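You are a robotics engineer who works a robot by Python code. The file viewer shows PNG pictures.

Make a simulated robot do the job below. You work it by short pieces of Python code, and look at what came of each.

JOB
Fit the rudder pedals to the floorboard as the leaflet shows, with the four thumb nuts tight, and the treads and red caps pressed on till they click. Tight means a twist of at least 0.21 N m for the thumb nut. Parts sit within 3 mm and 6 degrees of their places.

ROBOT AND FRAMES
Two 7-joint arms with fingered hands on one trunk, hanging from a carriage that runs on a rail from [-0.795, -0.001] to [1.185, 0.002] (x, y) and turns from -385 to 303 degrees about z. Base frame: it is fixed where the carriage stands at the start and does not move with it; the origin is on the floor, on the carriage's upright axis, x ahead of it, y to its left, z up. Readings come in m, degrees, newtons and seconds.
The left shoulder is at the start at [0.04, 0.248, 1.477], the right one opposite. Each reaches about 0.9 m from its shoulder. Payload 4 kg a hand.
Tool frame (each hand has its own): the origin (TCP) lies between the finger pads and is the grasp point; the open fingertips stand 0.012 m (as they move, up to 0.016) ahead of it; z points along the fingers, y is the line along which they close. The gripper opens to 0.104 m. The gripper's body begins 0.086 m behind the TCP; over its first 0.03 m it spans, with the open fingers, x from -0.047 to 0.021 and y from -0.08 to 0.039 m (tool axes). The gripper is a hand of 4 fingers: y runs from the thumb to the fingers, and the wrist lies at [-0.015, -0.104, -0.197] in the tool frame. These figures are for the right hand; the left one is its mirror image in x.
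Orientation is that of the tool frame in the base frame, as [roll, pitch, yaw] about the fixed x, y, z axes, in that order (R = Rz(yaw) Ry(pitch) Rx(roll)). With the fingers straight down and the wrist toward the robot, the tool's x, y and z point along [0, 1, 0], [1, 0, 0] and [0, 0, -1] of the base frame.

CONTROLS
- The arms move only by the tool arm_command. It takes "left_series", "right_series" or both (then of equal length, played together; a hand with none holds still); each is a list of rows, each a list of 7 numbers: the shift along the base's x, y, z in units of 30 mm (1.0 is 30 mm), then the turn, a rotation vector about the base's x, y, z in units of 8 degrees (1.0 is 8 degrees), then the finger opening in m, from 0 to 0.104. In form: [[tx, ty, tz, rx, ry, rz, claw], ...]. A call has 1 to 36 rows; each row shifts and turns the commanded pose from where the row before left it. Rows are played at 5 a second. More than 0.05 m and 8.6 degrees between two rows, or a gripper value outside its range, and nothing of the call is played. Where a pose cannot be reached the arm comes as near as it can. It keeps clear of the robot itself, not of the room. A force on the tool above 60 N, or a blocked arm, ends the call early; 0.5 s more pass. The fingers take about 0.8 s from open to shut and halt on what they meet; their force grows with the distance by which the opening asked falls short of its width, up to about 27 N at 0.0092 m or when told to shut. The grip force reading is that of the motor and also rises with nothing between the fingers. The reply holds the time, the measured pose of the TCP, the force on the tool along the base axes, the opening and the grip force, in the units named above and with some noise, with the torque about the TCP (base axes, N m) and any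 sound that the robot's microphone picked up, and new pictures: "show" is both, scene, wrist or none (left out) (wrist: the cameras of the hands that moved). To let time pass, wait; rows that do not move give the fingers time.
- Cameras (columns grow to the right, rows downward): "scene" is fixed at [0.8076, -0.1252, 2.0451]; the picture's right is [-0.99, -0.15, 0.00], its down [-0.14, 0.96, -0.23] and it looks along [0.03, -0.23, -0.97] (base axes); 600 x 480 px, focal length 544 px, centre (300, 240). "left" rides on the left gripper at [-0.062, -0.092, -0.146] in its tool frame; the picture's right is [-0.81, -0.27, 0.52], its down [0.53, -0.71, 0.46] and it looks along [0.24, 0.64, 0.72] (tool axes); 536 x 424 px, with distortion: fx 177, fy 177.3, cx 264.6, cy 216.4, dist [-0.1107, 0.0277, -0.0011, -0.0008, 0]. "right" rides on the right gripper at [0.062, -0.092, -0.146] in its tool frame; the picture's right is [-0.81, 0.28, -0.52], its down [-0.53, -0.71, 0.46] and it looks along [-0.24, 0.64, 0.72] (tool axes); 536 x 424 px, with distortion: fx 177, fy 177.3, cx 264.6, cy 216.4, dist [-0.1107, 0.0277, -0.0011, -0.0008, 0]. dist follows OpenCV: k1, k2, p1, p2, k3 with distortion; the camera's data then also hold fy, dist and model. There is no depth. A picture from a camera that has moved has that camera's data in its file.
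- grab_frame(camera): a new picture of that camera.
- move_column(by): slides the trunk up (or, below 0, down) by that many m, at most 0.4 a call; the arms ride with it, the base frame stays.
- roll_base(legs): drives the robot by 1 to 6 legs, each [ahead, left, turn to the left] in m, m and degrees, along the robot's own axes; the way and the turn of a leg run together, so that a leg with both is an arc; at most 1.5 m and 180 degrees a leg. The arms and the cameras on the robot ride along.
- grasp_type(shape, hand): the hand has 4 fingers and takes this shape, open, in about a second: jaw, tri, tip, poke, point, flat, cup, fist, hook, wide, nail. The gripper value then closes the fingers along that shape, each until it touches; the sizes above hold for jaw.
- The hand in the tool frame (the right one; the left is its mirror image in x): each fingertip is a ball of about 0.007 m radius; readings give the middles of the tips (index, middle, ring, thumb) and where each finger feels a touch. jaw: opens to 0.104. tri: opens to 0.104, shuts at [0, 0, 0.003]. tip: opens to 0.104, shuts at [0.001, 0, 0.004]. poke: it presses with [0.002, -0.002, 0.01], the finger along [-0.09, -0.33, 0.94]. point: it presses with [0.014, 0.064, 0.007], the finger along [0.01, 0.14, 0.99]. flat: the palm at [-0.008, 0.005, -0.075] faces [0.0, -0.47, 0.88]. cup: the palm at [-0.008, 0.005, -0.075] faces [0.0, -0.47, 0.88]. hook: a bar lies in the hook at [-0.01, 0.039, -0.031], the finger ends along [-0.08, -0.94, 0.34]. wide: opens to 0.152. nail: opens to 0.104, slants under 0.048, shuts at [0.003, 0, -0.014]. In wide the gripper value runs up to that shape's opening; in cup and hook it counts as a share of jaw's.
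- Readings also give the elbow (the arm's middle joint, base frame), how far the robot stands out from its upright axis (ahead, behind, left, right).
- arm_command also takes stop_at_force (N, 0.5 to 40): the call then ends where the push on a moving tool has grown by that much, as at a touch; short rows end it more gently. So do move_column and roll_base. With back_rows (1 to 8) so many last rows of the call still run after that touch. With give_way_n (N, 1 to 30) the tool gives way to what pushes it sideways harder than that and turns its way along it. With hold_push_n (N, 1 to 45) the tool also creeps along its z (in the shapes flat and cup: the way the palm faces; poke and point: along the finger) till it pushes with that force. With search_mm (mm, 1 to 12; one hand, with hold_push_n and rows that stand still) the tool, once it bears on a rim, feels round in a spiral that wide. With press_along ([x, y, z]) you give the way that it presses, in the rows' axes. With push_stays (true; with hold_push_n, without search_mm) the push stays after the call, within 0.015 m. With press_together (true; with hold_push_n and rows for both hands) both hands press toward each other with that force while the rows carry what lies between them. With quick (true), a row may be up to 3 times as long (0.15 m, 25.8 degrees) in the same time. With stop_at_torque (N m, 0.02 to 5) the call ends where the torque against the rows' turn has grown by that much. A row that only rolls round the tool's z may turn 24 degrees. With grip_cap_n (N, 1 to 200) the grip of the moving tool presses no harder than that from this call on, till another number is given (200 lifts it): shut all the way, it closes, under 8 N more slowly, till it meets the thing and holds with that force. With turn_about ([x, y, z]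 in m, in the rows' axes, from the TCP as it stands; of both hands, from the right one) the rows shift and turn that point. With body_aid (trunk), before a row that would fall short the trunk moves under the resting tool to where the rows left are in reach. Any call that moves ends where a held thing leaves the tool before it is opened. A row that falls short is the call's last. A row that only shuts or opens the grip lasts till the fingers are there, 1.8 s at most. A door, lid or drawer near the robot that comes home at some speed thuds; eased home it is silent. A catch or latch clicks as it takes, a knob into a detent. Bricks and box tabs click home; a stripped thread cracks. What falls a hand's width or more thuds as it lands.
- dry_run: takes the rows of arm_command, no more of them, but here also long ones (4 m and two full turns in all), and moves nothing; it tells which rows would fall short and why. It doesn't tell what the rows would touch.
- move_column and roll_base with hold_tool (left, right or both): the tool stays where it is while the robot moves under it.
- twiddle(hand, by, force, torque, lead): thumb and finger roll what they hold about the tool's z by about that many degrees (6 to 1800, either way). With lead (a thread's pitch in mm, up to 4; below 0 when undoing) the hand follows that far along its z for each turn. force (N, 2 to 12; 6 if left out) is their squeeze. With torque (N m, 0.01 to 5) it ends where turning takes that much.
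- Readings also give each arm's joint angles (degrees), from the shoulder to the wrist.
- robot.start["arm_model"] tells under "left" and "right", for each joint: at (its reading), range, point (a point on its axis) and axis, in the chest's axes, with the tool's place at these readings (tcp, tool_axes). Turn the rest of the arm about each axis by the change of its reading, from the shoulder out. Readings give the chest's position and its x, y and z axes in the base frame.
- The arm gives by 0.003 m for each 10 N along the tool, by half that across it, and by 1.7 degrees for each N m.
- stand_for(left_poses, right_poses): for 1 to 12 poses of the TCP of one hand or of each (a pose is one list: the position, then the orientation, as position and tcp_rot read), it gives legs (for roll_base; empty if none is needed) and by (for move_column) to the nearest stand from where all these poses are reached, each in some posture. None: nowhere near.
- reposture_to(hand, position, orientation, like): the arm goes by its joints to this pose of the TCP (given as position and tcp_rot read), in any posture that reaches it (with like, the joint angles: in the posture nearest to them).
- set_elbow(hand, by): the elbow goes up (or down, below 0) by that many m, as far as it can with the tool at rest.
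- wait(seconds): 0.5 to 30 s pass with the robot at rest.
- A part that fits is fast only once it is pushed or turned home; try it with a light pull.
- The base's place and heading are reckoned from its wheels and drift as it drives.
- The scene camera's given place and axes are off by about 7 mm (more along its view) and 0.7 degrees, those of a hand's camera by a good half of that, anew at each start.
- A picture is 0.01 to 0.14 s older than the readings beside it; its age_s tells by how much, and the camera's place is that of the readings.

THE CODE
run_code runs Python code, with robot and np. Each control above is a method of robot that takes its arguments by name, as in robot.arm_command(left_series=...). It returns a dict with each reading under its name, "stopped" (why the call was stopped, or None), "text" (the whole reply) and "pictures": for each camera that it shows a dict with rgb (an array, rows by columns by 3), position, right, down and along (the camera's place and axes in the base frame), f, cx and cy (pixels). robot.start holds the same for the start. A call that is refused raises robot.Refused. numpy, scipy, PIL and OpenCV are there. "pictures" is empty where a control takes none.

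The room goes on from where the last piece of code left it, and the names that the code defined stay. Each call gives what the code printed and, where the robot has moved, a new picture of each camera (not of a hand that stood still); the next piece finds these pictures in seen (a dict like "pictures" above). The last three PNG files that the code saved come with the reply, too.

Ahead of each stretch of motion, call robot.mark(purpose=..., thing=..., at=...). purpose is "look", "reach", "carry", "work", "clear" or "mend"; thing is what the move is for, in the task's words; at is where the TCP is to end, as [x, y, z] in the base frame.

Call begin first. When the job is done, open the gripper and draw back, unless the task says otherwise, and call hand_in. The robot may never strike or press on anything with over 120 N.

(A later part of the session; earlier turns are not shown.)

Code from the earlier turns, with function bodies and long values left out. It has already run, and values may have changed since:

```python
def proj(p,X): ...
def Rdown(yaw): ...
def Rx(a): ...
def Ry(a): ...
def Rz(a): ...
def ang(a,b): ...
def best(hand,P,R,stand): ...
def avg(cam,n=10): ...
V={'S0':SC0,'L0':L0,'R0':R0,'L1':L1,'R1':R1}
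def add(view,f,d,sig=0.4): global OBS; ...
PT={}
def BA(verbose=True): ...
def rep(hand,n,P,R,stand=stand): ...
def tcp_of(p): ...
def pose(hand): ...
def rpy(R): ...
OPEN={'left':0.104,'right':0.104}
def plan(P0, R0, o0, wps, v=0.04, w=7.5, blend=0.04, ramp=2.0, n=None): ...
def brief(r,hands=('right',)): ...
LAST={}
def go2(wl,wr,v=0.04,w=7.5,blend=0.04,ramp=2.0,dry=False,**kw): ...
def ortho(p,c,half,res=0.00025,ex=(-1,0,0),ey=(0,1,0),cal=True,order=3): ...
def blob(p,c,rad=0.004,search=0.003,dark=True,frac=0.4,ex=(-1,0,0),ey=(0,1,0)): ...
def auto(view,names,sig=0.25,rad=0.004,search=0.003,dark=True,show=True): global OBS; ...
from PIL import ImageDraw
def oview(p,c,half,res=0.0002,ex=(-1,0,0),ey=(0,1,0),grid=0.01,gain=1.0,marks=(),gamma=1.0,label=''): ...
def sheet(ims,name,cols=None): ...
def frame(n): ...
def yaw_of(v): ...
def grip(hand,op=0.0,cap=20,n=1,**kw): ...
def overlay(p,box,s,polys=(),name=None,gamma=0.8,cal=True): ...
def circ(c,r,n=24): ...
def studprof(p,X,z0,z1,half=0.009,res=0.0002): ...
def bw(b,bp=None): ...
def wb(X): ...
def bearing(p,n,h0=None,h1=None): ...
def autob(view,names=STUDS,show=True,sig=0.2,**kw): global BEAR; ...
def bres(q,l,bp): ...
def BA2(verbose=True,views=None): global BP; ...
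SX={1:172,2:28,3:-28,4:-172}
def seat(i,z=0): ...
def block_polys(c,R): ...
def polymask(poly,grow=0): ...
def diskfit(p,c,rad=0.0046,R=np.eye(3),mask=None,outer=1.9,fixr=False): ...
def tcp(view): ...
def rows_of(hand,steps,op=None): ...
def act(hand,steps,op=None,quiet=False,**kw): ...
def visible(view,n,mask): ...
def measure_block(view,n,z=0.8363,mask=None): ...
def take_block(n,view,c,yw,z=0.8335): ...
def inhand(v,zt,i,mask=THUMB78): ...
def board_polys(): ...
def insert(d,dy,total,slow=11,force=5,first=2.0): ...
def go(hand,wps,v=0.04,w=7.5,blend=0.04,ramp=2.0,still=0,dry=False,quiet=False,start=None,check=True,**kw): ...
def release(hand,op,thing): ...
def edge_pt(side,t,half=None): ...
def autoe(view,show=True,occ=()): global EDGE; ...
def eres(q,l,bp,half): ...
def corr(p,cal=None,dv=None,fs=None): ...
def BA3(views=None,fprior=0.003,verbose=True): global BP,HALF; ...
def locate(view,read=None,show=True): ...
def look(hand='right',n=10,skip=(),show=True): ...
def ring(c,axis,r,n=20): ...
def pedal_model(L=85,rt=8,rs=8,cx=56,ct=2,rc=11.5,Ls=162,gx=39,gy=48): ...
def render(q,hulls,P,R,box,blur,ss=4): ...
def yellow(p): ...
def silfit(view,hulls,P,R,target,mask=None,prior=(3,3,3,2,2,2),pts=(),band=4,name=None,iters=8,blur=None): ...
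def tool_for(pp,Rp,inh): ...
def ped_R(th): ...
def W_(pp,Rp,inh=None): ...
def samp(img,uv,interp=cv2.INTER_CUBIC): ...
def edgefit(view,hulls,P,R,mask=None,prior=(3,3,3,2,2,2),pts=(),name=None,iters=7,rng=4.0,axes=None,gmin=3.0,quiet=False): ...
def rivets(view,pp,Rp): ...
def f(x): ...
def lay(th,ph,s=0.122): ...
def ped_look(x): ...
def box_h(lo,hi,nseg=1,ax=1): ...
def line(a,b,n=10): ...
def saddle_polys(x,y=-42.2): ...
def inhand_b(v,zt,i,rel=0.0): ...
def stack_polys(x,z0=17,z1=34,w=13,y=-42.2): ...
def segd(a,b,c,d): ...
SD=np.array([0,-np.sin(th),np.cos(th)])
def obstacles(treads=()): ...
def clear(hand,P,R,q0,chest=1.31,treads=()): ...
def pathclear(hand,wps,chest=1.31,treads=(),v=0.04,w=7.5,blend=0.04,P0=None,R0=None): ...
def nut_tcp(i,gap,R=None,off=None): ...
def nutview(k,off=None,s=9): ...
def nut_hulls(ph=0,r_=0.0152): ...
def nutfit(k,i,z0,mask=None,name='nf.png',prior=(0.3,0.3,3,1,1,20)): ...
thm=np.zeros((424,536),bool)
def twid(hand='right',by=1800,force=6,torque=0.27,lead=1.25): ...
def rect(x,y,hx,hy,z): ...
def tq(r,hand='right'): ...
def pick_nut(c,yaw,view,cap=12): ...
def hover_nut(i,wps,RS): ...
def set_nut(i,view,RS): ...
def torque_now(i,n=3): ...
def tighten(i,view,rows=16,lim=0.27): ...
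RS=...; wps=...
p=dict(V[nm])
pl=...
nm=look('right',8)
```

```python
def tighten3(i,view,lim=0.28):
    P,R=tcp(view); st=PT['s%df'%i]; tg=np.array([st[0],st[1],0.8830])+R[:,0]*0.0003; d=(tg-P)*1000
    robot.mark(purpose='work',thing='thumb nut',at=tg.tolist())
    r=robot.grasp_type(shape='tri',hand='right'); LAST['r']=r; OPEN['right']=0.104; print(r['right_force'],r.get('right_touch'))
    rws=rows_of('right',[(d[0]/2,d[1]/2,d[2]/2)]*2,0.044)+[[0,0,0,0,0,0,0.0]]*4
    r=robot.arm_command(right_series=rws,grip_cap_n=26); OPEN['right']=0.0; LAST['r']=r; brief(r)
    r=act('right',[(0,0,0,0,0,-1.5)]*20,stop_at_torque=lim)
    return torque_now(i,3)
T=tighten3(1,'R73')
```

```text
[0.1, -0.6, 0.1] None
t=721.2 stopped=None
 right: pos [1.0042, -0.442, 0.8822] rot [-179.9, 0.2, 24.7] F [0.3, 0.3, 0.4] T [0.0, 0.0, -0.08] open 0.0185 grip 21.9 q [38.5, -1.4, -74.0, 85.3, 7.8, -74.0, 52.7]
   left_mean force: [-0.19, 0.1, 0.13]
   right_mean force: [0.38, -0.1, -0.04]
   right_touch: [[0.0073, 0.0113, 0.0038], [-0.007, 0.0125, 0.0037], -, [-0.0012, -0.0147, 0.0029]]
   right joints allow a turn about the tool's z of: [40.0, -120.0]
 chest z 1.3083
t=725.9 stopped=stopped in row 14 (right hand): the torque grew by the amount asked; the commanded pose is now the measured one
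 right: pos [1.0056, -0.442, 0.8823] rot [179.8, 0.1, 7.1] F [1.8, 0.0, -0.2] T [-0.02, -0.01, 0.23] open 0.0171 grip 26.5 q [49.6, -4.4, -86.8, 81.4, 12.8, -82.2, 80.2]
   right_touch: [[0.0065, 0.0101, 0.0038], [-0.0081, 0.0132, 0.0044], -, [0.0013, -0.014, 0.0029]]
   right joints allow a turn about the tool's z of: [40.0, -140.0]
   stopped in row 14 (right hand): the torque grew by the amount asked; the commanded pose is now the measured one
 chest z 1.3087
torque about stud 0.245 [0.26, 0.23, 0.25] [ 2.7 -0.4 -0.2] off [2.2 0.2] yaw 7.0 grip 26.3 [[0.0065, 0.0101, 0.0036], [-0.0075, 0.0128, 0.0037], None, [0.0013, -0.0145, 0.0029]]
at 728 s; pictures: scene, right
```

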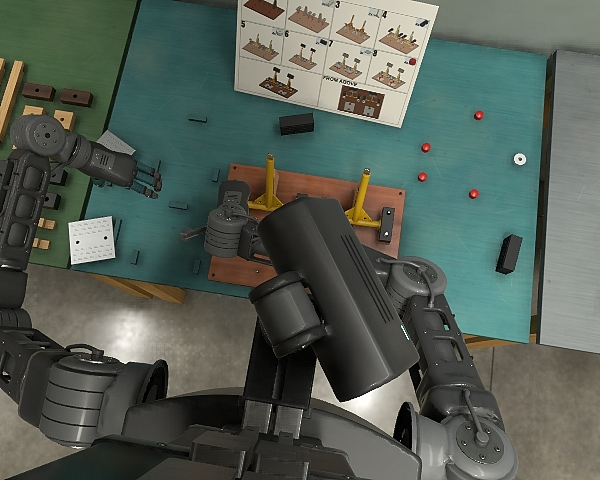

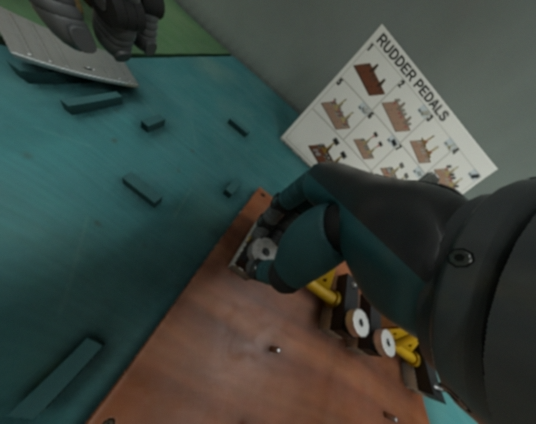

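```python
r=act('right',[(0,0,0,0,0,-1.2)]*5,stop_at_torque=0.06)
T=torque_now(1,3)
```

```text
t=732.0 stopped=stopped in row 5 (right hand): the torque grew by the amount asked; the commanded pose is now the measured one
 right: pos [1.0068, -0.4412, 0.8823] rot [179.7, -0.1, 3.4] F [3.6, -0.3, -0.2] T [-0.03, -0.02, 0.29] open 0.0171 grip 26.3 q [48.9, -5.8, -86.4, 80.1, 11.5, -84.4, 82.8]
   right_touch: [[0.0063, 0.0098, 0.0039], [-0.0107, 0.0141, 0.0042], -, [-0.0008, -0.0143, 0.0016]]
   right joints allow a turn about the tool's z of: [30.0, -140.0]
   stopped in row 5 (right hand): the torque grew by the amount asked; the commanded pose is now the measured one
 chest z 1.3087
torque about stud 0.289 [0.29, 0.3, 0.29] [ 3.1 -0.5 -0.1] off [3.  0.8] yaw 3.4 grip 25.5 [[0.0058, 0.01, 0.0043], [-0.01, 0.0129, 0.004], None, [0.0001, -0.0141, 0.0023]]
at 735 s; pictures: scene, right
```

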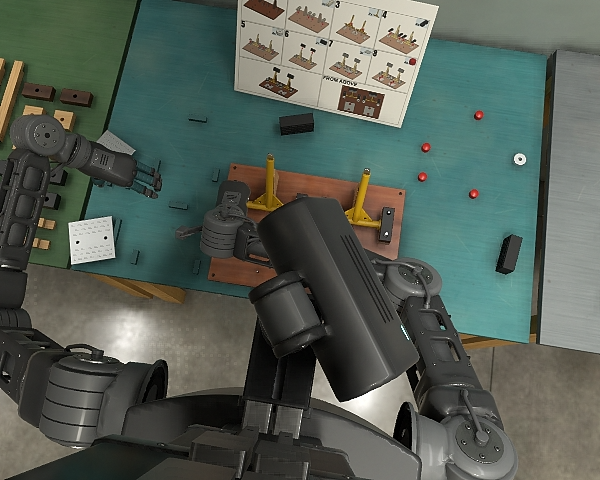

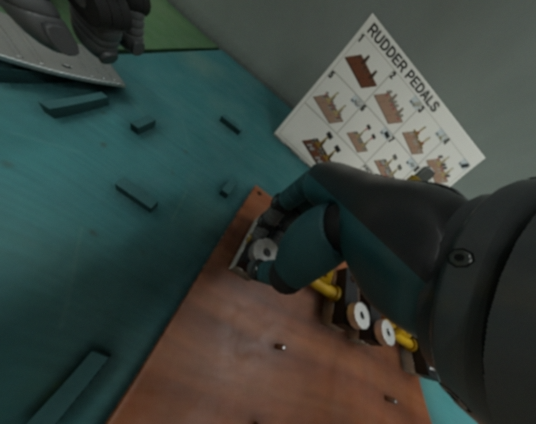

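```python
r=release('right',0.046,'thumb nut')
nm=look('right',6); Pn,Rn=nutfit(nm,1,0.8838,thm)
n4=PT['n4']; Y4=-15
P,R=pose('right')
wps=[([P[0]-0.002,P[1],0.907],None,0.046),([0.975,-0.40,0.918],Rdown(3),0.046),([0.65,-0.405,0.918],Rdown(-5),0.046),([0.40,-0.65,0.905],Rdown(Y4),0.046),([n4[0]+0.003,n4[1]+0.003,0.882],Rdown(Y4),0.046),([n4[0],n4[1],0.860],Rdown(Y4),0.046)]
d=pathclear('right',wps,blend=0.035,v=0.045)
if d>0.012:
    robot.mark(purpose='reach',thing='thumb nut',at=[float(n4[0]),float(n4[1]),0.860])
    r=go('right',wps,blend=0.035,v=0.045)
    r=robot.grasp_type(shape='tip',hand='right'); LAST['r']=r; OPEN['right']=0.104
    nm=look('right',10); print(tcp(nm)[0])
    Pn,Rn=edgefit(nm,nut_hulls(0,0.0150),PT['n4'],np.eye(3),None,(3,3,0.2,0.3,0.3,20),rng=2.5,name='nf2.png'); print(Pn)
    oview(V[nm],PT['n4'],0.026,0.0001,marks=[PT['n4']],label=nm).save('ov.png')
```

```text
released [1.0053, -0.4428, 0.8829] 0.0458 [0.3, -0.6, -0.6] []
R74 dv [ 1.7  -0.18 -0.79] [ 0.   -0.03  0.  ] sd [0.57 0.32 0.43] res {} {'pinR1': -0.1, 'pinL1': 0.2} edges 2 0.16
fit [ 0.47 -0.24 -0.1  -1.14 -0.46  3.17] sd [0.17 0.26 0.46 0.75 0.92 1.02] mad 0.21 bias 0.15 n 53
R74 nut top [ 1.004  -0.4424  0.8837] board z [172.5 -16.4  53.1] [-1.15 -0.43  3.17]
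21 rows; worst (np.float64(0.032), 'fing/stemR', array([ 0.746, -0.404,  0.918])) joint margin 13
t=747.4 stopped=None
 right: pos [0.3632, -0.6873, 0.8599] rot [-179.6, -0.2, -14.9] F [-0.5, -0.5, -0.2] T [-0.01, -0.01, -0.01] open 0.0454 grip 0.1 q [58.2, 44.8, -75.3, 52.2, 56.4, -37.0, 34.5]
   right joints allow a turn about the tool's z of: [60.0, -10.0]
 chest z 1.3101
R75 dv [0.2  0.93 0.1 ] [0. 0. 0.] sd [0.49 0.64 0.48] res {} {} edges 0 0.0
[ 0.3633 -0.6874  0.8597]
fit [-0.59 -0.23  0.13 -0.01  0.02 -8.21] sd [0.17 0.15 0.19 0.29 0.29 1.13] mad 0.33 bias 0.26 n 79
[ 0.3621 -0.6887  0.8343]
at 753 s; pictures: scene, right, nf.png, nf2.png, ov.png
```

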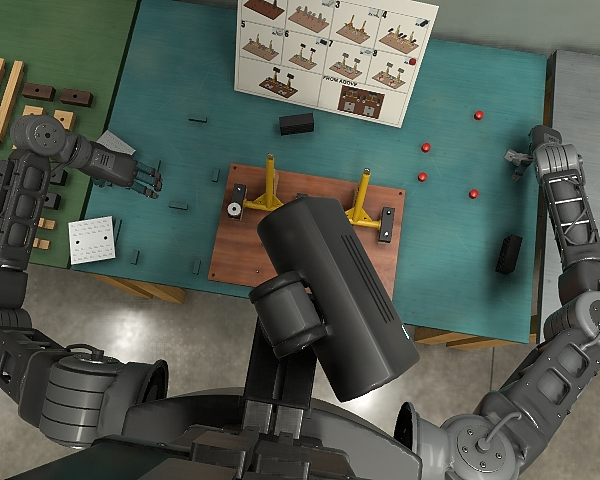

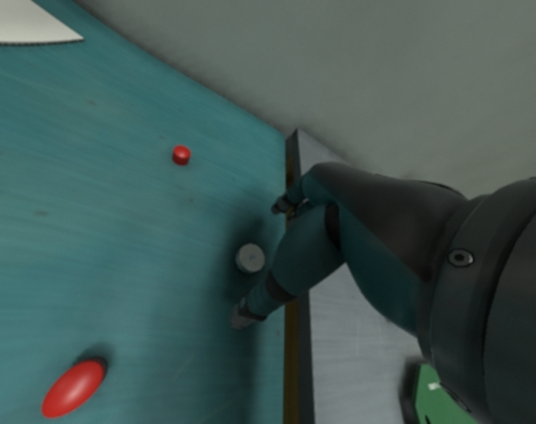

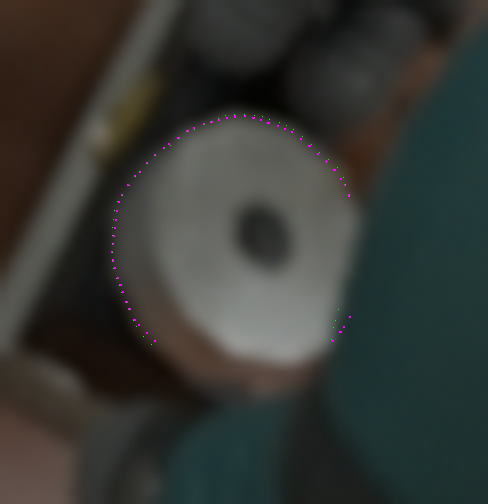

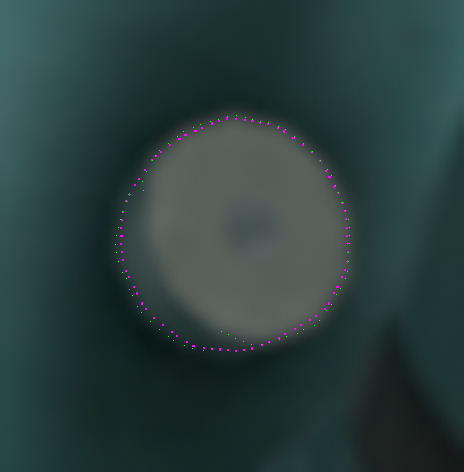

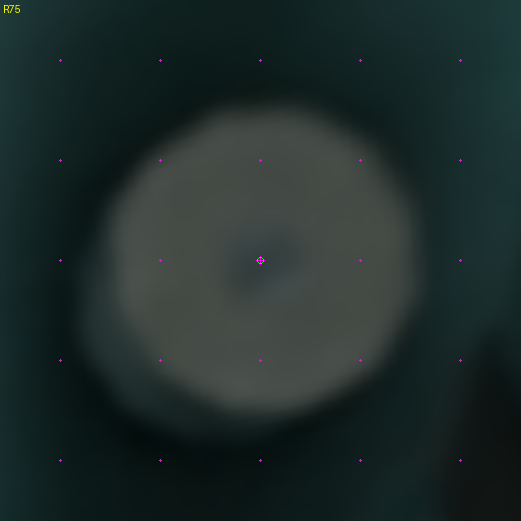

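```python
nm,off=pick_nut([0.3622,-0.6886],-24,'R75')
if abs(off[0])<0.0013 and abs(off[1])<0.003 and abs(off[2])<0.0015:
    r=grip('right',0.0,12)
    NOFF=np.array([0.0004,0.0006,0.0005]); RS=Rdown(25)
    tg=nut_tcp(4,0.005,RS)
    wps=[([0.364,-0.686,0.875],None,None),([0.42,-0.64,0.912],Rdown(-15),None),([0.63,-0.455,0.915],Rdown(22),None),([tg[0],tg[1],0.909],RS,None),(tg,RS,None)]
    d=pathclear('right',wps,blend=0.03,v=0.035)
    if d>0.012 and r['right_opening']>0.02: nm,off=hover_nut(4,wps,RS)
```

```text
t=755.8 stopped=None
 right: pos [0.3618, -0.689, 0.8321] rot [180.0, 0.3, -24.2] F [0.6, 1.0, -0.1] T [0.02, -0.03, -0.01] open 0.0473 grip 0.0 q [56.8, 40.5, -75.3, 47.7, 46.7, -38.7, 49.0]
   right joints allow a turn about the tool's z of: [40.0, -10.0]
 chest z 1.3101
R76 dv [ 0.03  0.63 -0.51] [0. 0. 0.] sd [0.48 0.56 0.53] res {} {} edges 0 0.0
fit [ 0.    0.12  0.02 -0.01  0.03 -3.33] sd [0.16 0.19 0.19 0.3  0.29 1.28] mad 0.21 bias 0.13 n 58
tcp [ 0.3618 -0.6893  0.8324] nut [ 0.362  -0.6889  0.8342] in tool [ 0.02 -0.44 -1.85]
at 759 s; pictures: scene, right, nf.png
```

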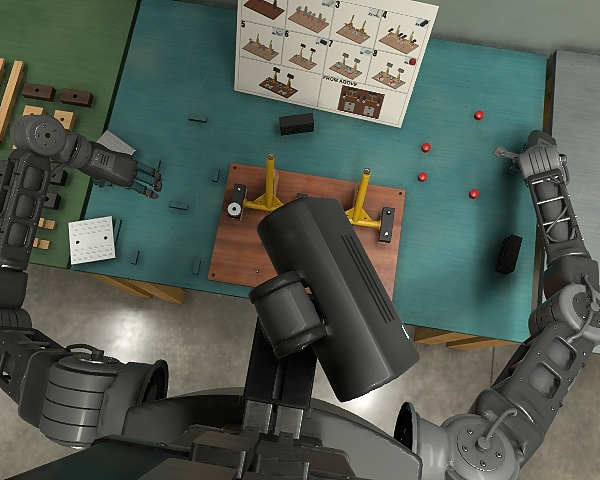

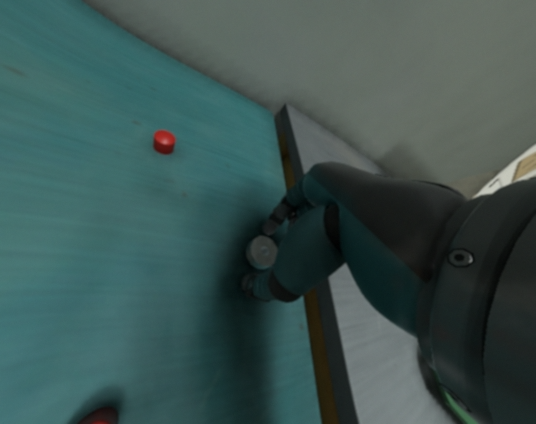

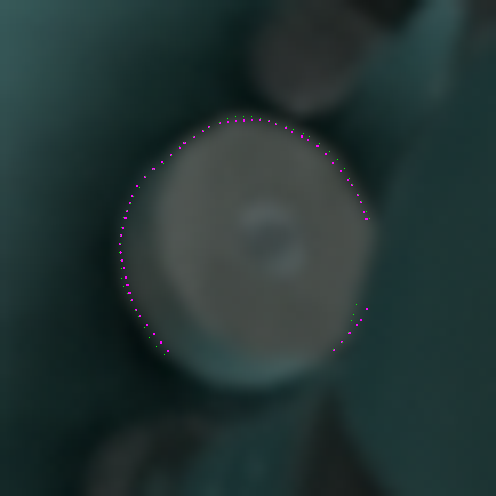

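```python
r=grip('right',0.0,12)
NOFF=np.array([0.0003,0.0003,-0.0015]); RS=Rdown(25)
tg=nut_tcp(4,0.005,RS)
wps=[([0.364,-0.686,0.875],None,None),([0.42,-0.64,0.912],Rdown(-15),None),([0.63,-0.455,0.915],Rdown(22),None),([tg[0],tg[1],0.908],RS,None),(tg,RS,None)]
d=pathclear('right',wps,blend=0.03,v=0.035)
if d>0.012 and r['right_opening']>0.02: nm,off=hover_nut(4,wps,RS)
```

```text
t=762.2 stopped=None
 right: pos [0.3617, -0.6889, 0.8319] rot [180.0, 0.3, -24.2] F [-0.6, 1.1, 0.2] T [-0.01, -0.03, -0.02] open 0.0249 grip 11.8 q [56.8, 40.5, -75.3, 47.6, 46.7, -38.7, 49.0]
   left_mean force: [-0.02, 0.03, -0.01]
   right_mean force: [0.06, 0.03, 0.12]
   right_touch: [[0.0012, 0.0129, 0.0041], -, -, [-0.0012, -0.0144, 0.0031]]
   right joints allow a turn about the tool's z of: [40.0, -10.0]
 chest z 1.3101
[[0.0016, 0.0171, 0.0039], [-0.0087, -0.0031, -0.0516], [-0.0255, -0.007, -0.0602], [-0.0009, -0.0202, 0.0028]]
15 rows; worst (np.float64(0.037), 'fing/stemR', array([ 0.659, -0.443,  0.892])) joint margin 21
t=767.0 stopped=None
 right: pos [0.6597, -0.4416, 0.8928] rot [179.7, -0.1, 24.6] F [-0.3, -0.1, -0.3] T [-0.01, -0.01, -0.01] open 0.0236 grip 12.1 q [49.8, 59.9, -84.1, 121.5, 26.9, -49.9, 54.1]
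   right_touch: [[0.0004, 0.0129, 0.0034], -, -, [-0.0012, -0.0152, 0.0023]]
   right joints allow a turn about the tool's z of: [120.0, -210.0]
 chest z 1.3097
[[0.0001, 0.0168, 0.0039], [-0.0091, -0.0033, -0.0589], [-0.025, -0.0043, -0.0658], [-0.0002, -0.02, 0.0031]]
R77 dv [ 0.27 -0.76 -0.84] [-0.01 -0.01 -0.01] sd [0.21 0.45 0.25] res {} {'pinL1': -0.9} edges 12 0.19
[ 0.6601 -0.4427  0.8931] [ 0.6591 -0.4426  0.8917] [179.66  -0.19  24.69]
fit [-1.22  1.31  0.01 -3.64 -0.52  1.38] sd [0.16 0.3  0.29 1.33 2.33 1.92] mad 0.2 bias 0.05 n 46
in tool [-0.26 -1.4  -1.52] [-3.64 -0.47  1.39]
at 771 s; pictures: scene, right, nf.png, sh.png
```

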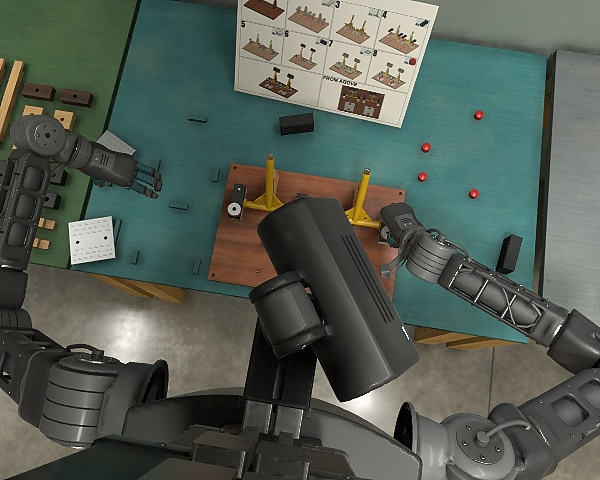

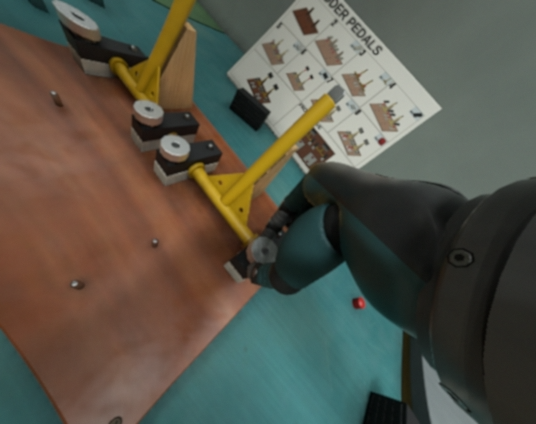

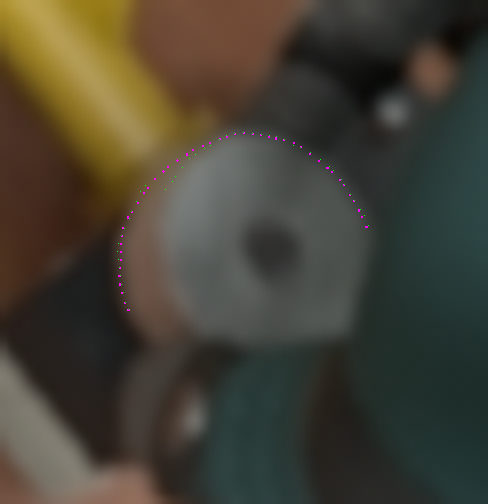

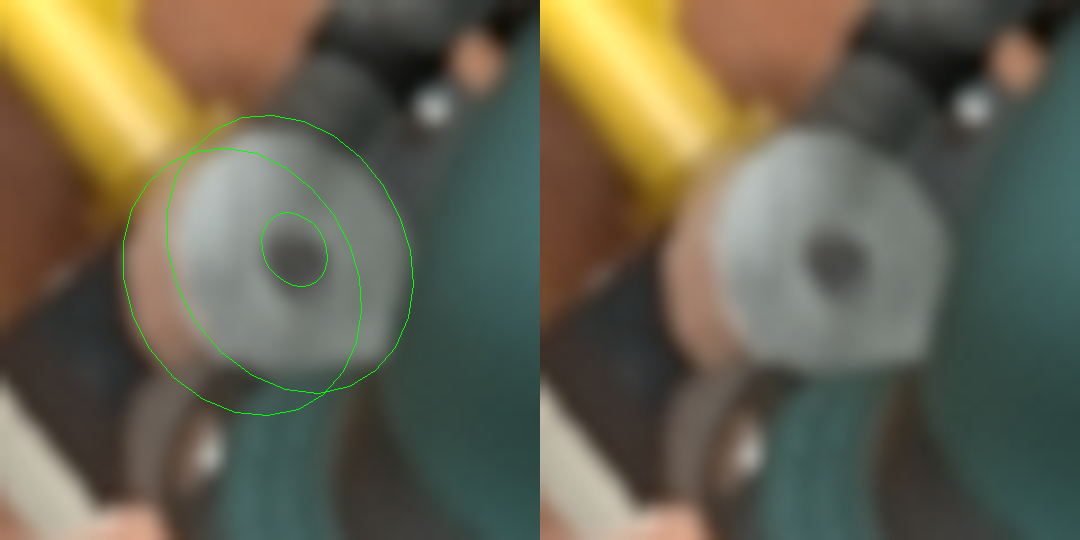

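```python
NOFF=np.array([-0.0003,-0.0013,-0.0015])
nm,Pn,Rn,r=set_nut(4,'R77',RS)
p=dict(V[nm]); p['rgb']=np.clip(p['rgb']*1.6,0,255)
pl=[]
for i in (1,2,3):
    pl+=[circ(bw([SX[i],-16.2,53.3]),0.015),circ(bw([SX[i],-16.2,43.3]),0.015),circ(bw([SX[i],-16.2,36]),0.008)]
sheet([overlay(p,(115,85,215,190),8,pl),overlay(p,(115,85,215,190),8)],'sh.png')
sheet([overlay(p,(35,0,135,90),8,pl),overlay(p,(35,0,135,90),8)],'sh2.png')
```

```text
t=774.2 stopped=stopped in row 9 (right hand): the force on the tool changed by as much as was asked; the commanded pose now lies on the row's line, as far along as the tool got
 right: pos [0.6597, -0.4438, 0.8858] rot [-179.8, 0.2, 25.2] F [-0.1, 0.0, 1.3] T [0.01, 0.0, 0.03] open 0.0235 grip 12.0 q [49.5, 59.1, -84.3, 120.2, 27.1, -49.7, 53.2]
   right_touch: [[0.0009, 0.0134, 0.0036], -, -, [-0.0006, -0.0147, 0.003]]
   right joints allow a turn about the tool's z of: [130.0, -210.0]
   stopped in row 9 (right hand): the force on the tool changed by as much as was asked; the commanded pose now lies on the row's line, as far along as the tool got
 chest z 1.3097
[ 0.6604 -0.4438  0.8867] [[0.0001, 0.0168, 0.0039], [-0.0091, -0.0033, -0.0589], [-0.025, -0.0043, -0.0658], [-0.0002, -0.02, 0.0031]]
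R78 dv [0.66 0.19 1.  ] [ 0.   -0.02 -0.  ] sd [0.22 0.3  0.24] res {} {'pinL1': -0.3} edges 12 0.25
[ 0.6602 -0.444   0.8856] [-179.75    0.2    25.25]
fit [-0.08 -1.12  0.23 -5.63 -0.11  8.49] sd [0.18 0.41 0.46 1.74 1.84 1.19] mad 0.17 bias 0.0 n 46
R78 nut top [ 0.6595 -0.4439  0.8859] board z [-172.1  -17.3   55.3] [-5.62  0.31  8.48]
at 777 s; pictures: scene, right, nf.png, sh.png, sh2.png
```

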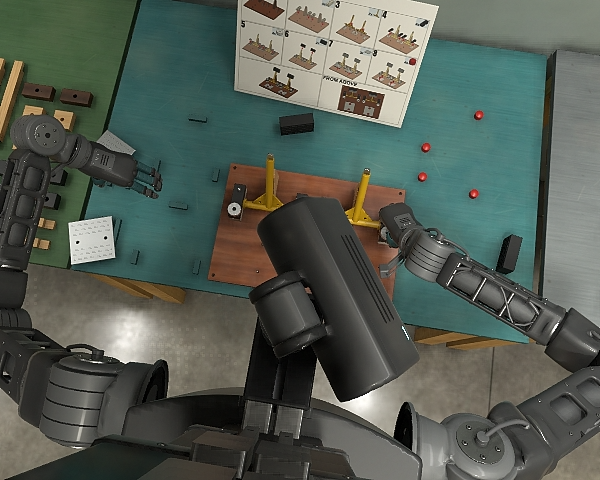

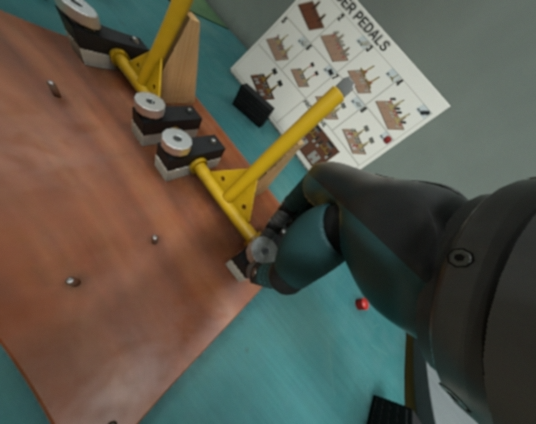

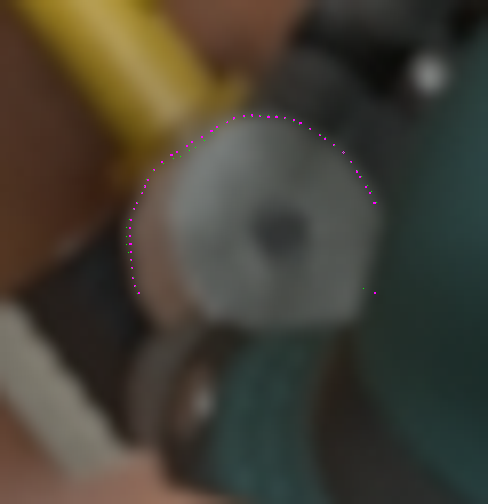

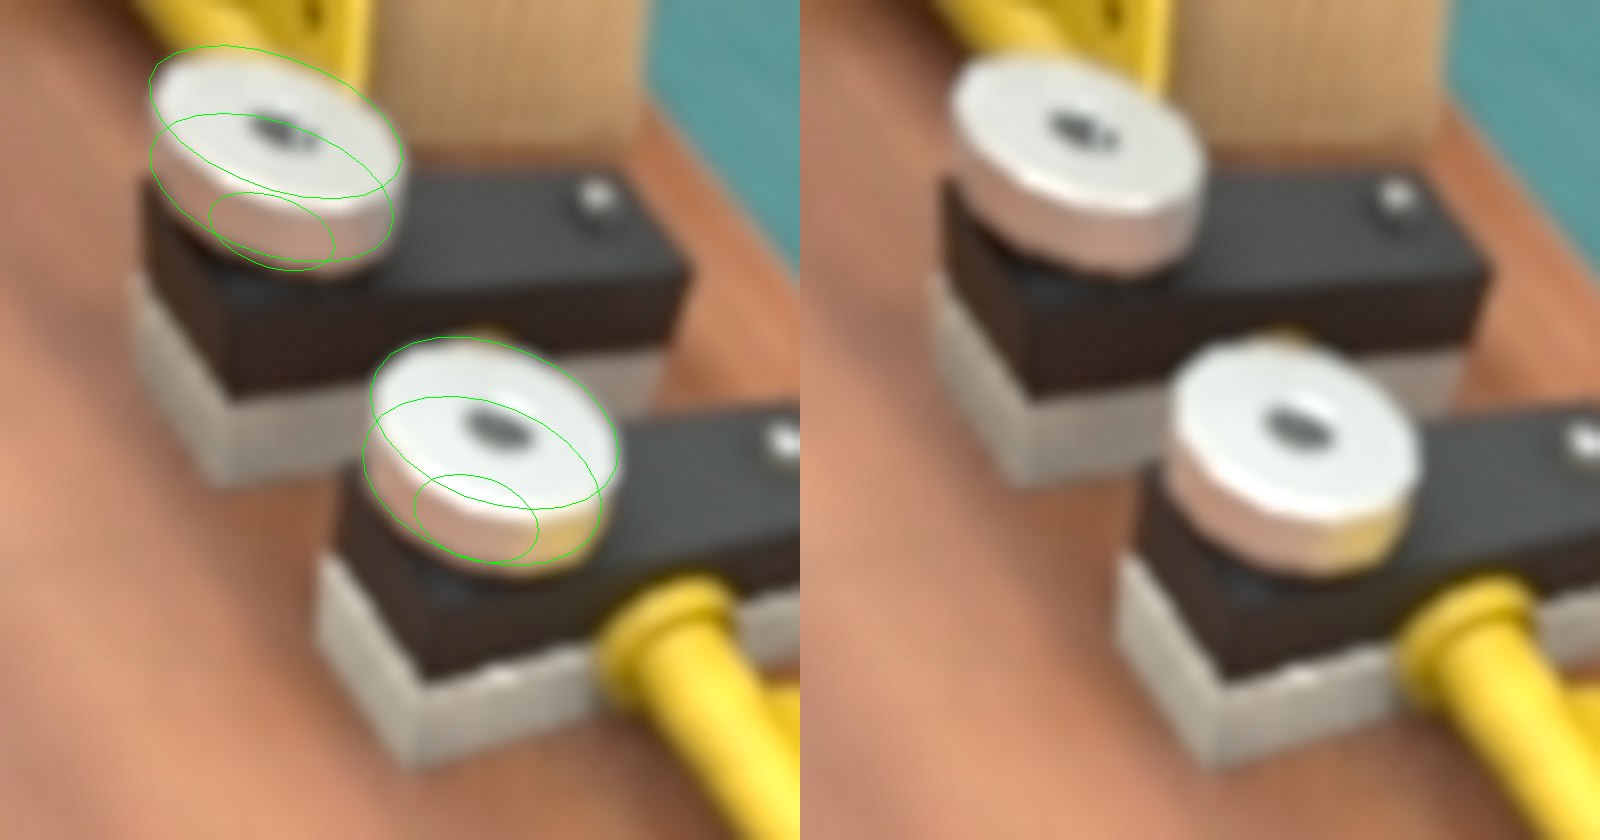

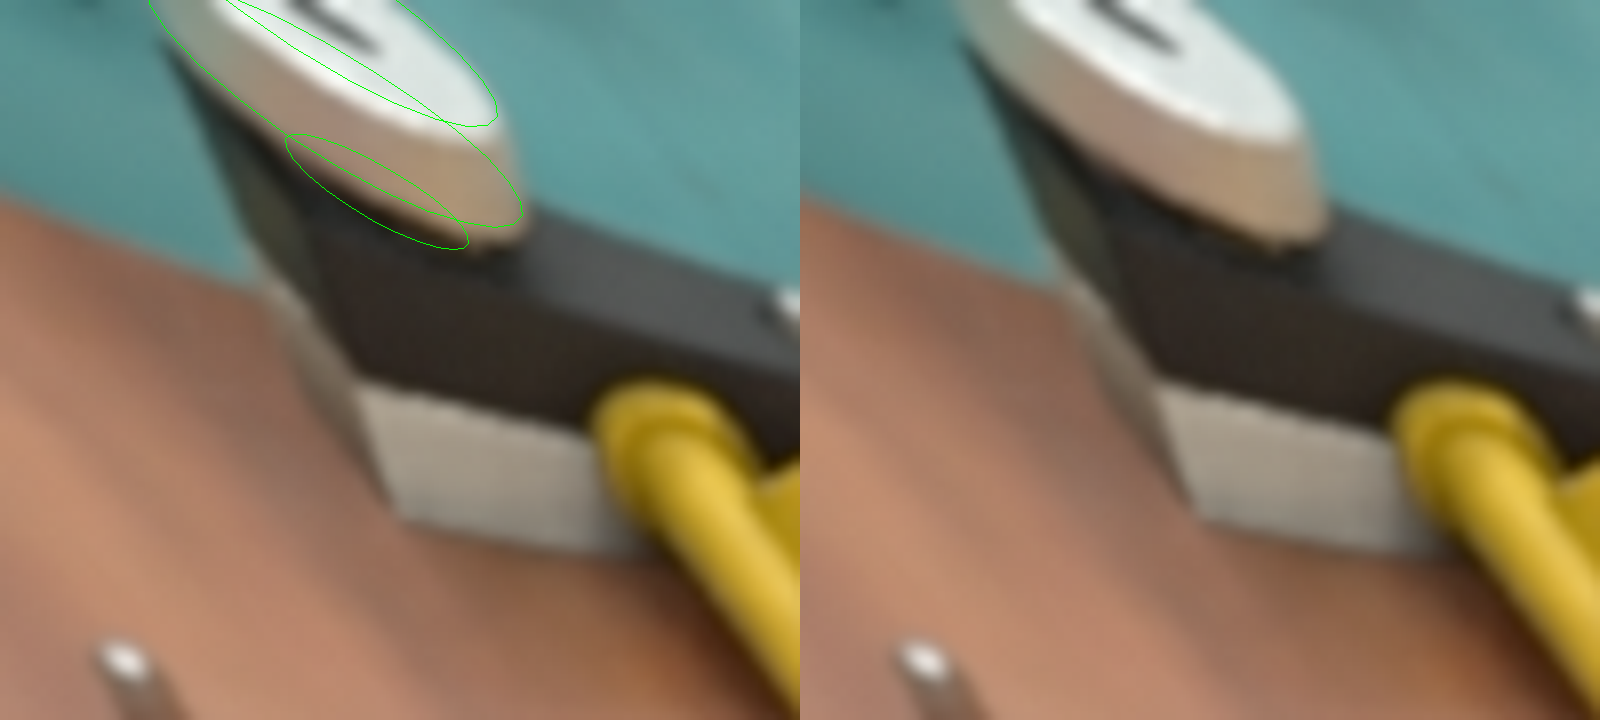

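```python
robot.mark(purpose='work',thing='thumb nut',at=nut_tcp(4,-0.004,RS).tolist())
r=twid(by=1800,force=6,torque=0.08)
nm=look('right',8); print(tcp(nm)[0],rpy(tcp(nm)[1])); Pn,Rn=nutfit(nm,4,0.883,thm)
```

```text
t=831.0 stopped=the twist at the wrist rose to the torque asked for
 right: pos [0.6608, -0.4433, 0.8811] rot [-179.8, 0.2, 25.2] F [-0.4, 0.0, -0.1] T [0.0, -0.01, -0.01] open 0.0342 grip 0.0 q [49.1, 58.9, -84.4, 119.7, 26.7, -49.3, 53.2]
   fingers rolled: 1185.0
   strokes: 27
   stopped: the twist at the wrist rose to the torque asked for
 chest z 1.3097
[[-0.0005, 0.022, 0.0039], [-0.0092, -0.0029, -0.0521], [-0.0255, -0.0067, -0.0591], [0.001, -0.0239, 0.0028]]
R79 dv [-0.24  0.43  0.01] [-0.01  0.02 -0.02] sd [0.21 0.16 0.22] res {} {'pinL1': -1.9} edges 12 0.17
[ 0.66   -0.4439  0.8817] [-179.71    0.14   25.21]
fit [ 0.23  0.09 -0.73 -1.14 -0.67  2.4 ] sd [0.13 0.26 0.43 0.74 0.74 1.46] mad 0.32 bias 0.06 n 68
R79 nut top [ 0.6598 -0.4427  0.8823] board z [-171.8  -16.1   51.7] [-1.15 -0.65  2.41]
at 834 s; pictures: scene, right, nf.png
```

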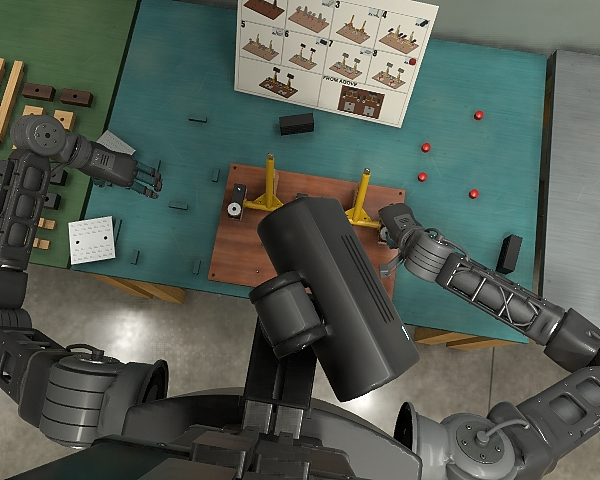

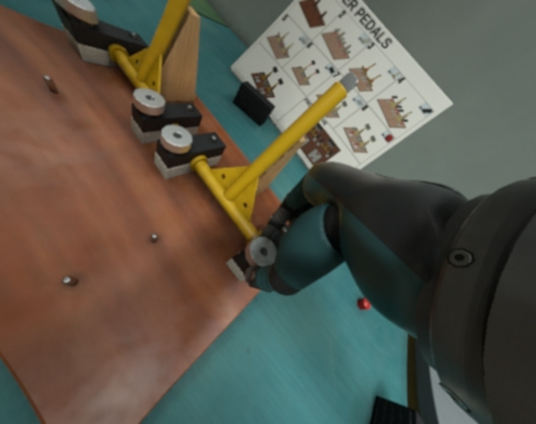

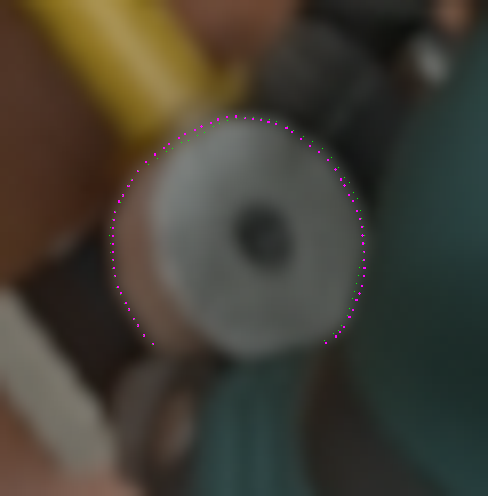

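```python
T=tighten3(4,'R79',0.30)
if T<0.255:
    r=act('right',[(0,0,0,0,0,-1.2)]*6,stop_at_torque=0.06); T=torque_now(4,3)
```

```text
[0.0, -1.4, -0.6] None
t=839.5 stopped=None
 right: pos [0.6598, -0.4434, 0.8823] rot [-179.8, 0.2, 25.1] F [1.4, -1.3, -0.3] T [-0.03, -0.01, -0.07] open 0.0172 grip 25.5 q [49.1, 59.0, -84.3, 119.9, 26.7, -49.5, 53.3]
   left_mean force: [-0.15, -0.09, 0.02]
   right_mean force: [1.2, -1.3, 0.01]
   right_touch: [[0.007, 0.0093, 0.0039], [-0.0076, 0.011, 0.0031], -, [0.0001, -0.0157, 0.003]]
   right joints allow a turn about the tool's z of: [130.0, -210.0]
 chest z 1.3097
t=845.4 stopped=None
 right: pos [0.6631, -0.4446, 0.8817] rot [179.7, -0.3, -4.0] F [5.4, -4.3, 0.3] T [-0.04, -0.02, 0.25] open 0.0163 grip 25.6 q [43.2, 51.8, -79.8, 121.4, 14.4, -73.5, 82.0]
   right_touch: [[0.0066, 0.0078, 0.0041], [-0.0082, 0.0116, 0.0035], -, [-0.0006, -0.0147, 0.0016]]
   right joints allow a turn about the tool's z of: [100.0, -240.0]
 chest z 1.3087
torque about stud 0.242 [0.29, 0.25, 0.16] [ 5.4 -4.4 -0.1] off [ 1.6 -2.9] yaw -4.4 grip 26.1 [[0.0071, 0.0083, 0.004], [-0.0044, 0.0126, 0.0044], None, [0.0006, -0.016, 0.002]]
t=849.0 stopped=stopped in row 4 (right hand): the torque grew by the amount asked; the commanded pose is now the measured one
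 right: pos [0.6598, -0.4446, 0.8825] rot [180.0, 0.2, -6.3] F [-2.7, -0.3, -0.2] T [-0.02, -0.01, 0.11] open 0.0163 grip 26.2 q [42.9, 51.0, -79.2, 121.1, 14.4, -75.7, 83.3]
   right_touch: [[0.0063, 0.0089, 0.0037], [-0.0081, 0.0101, 0.0033], -, [0.0039, -0.0143, 0.0018]]
   right joints allow a turn about the tool's z of: [90.0, -240.0]
   stopped in row 4 (right hand): the torque grew by the amount asked; the commanded pose is now the measured one
 chest z 1.3079
torque about stud 0.068 [0.09, 0.07, 0.08] [-2.3 -2.4  0.3] off [ 0.9 -4.2] yaw -6.5 grip 26.0 [[0.0057, 0.0087, 0.0041], [-0.005, 0.0114, 0.0025], None, [0.0025, -0.0155, 0.0037]]
at 852 s; pictures: scene, right
```

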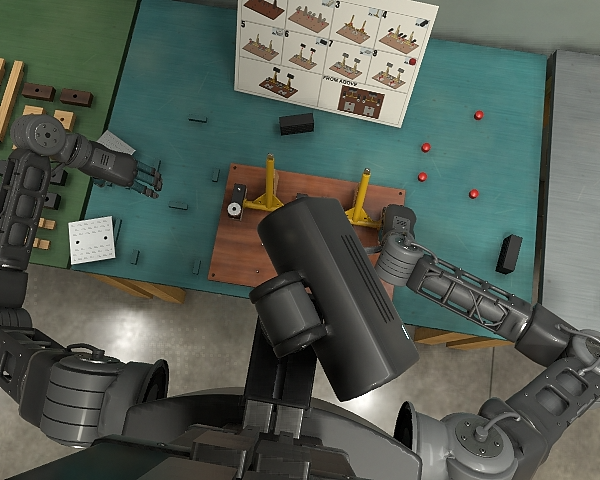

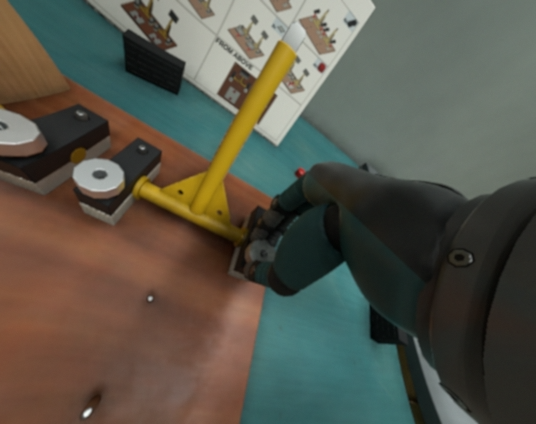

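```python
robot.mark(purpose='work',thing='thumb nut',at=[0.6597,-0.4435,0.8825])
for j in range(5):
    r=act('right',[(0,0,0,0,0,-1.5)]*4,quiet=True,stop_at_torque=0.2)
    print(r['right_tcp_rot'],r['right_position'],r['right_torque'],r['right_force'],r.get('right_touch'),r['stopped'],[l for l in r['text'].split('\n') if 'sound' in l])
    if r['right_torque'][2]>0.26: break
T=torque_now(4,4)
```

```text
[179.7, 0.0, -12.3] [0.6607, -0.4468, 0.8838] [-0.01, -0.01, 0.09] [-0.7, -3.5, 0.7] [[0.0071, 0.0087, 0.004], [-0.0043, 0.0112, 0.0048], None, [0.0006, -0.0163, 0.0024]] None []
[179.5, 0.0, -18.1] [0.6608, -0.4464, 0.8834] [-0.02, 0.04, 0.29] [-0.8, -3.9, 0.1] [[0.0069, 0.0077, 0.0038], [-0.0065, 0.0118, 0.0044], None, [0.0007, -0.0159, 0.0019]] None []
torque about stud 0.363 [0.38, 0.36, 0.38, 0.36] [-0.8 -3.4 -0. ] off [ 1.1 -3.9] yaw -18.0 grip 25.4 [[0.0067, 0.0084, 0.0035], [-0.0067, 0.0115, 0.0029], None, [0.002, -0.0166, 0.0032]]
at 859 s; pictures: scene, right
```

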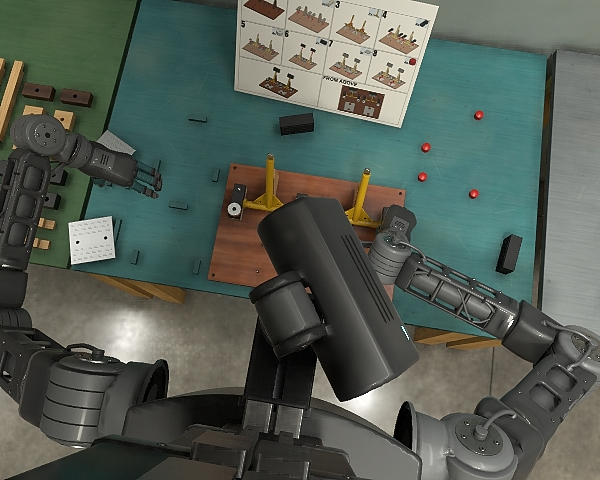

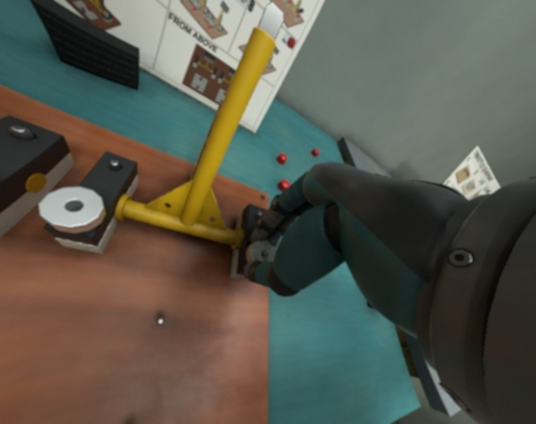

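```python
r=release('right',0.046,'thumb nut')
nm=look('right',10); print(nm)
# stem tips in several views
def tipviews(x,views,s=14,h=0.022):
    ims=[]
    for k in views:
        c=bw([x,-42.2,17])+SD*0.166; uv=proj(corr(V[k]),c); q=corr(V[k]); dist=np.linalg.norm(c-q['position'])
        m=int(max(12,h/dist*177*1.3))
        box=(int(uv[0]-m),int(uv[1]-m),int(uv[0]+m),int(uv[1]+m))
        p=dict(V[k]); p['rgb']=np.clip(p['rgb']*1.4,0,255)
        I=overlay(p,box,400/(2*m),[c]); ImageDraw.Draw(I).text((3,3),k+' %.2f'%dist,fill=(255,255,0)); ims.append(I)
    return ims
sheet(tipviews(100,['R52','R53','R57','R59','R63','R65','R67','R55'])+tipviews(-100,['R55','R59','R66','R77','R78','R79',nm,'R60']),'sh.png',4)
```

```text
released [0.6607, -0.445, 0.8814] 0.048 [-0.6, 0.7, -0.2] []
R80 dv [-0.73 -0.52 -0.01] [-0.01  0.    0.  ] sd [0.33 0.4  0.4 ] res {} {} edges 11 0.04
R80
at 866 s; pictures: scene, right, sh.png
```

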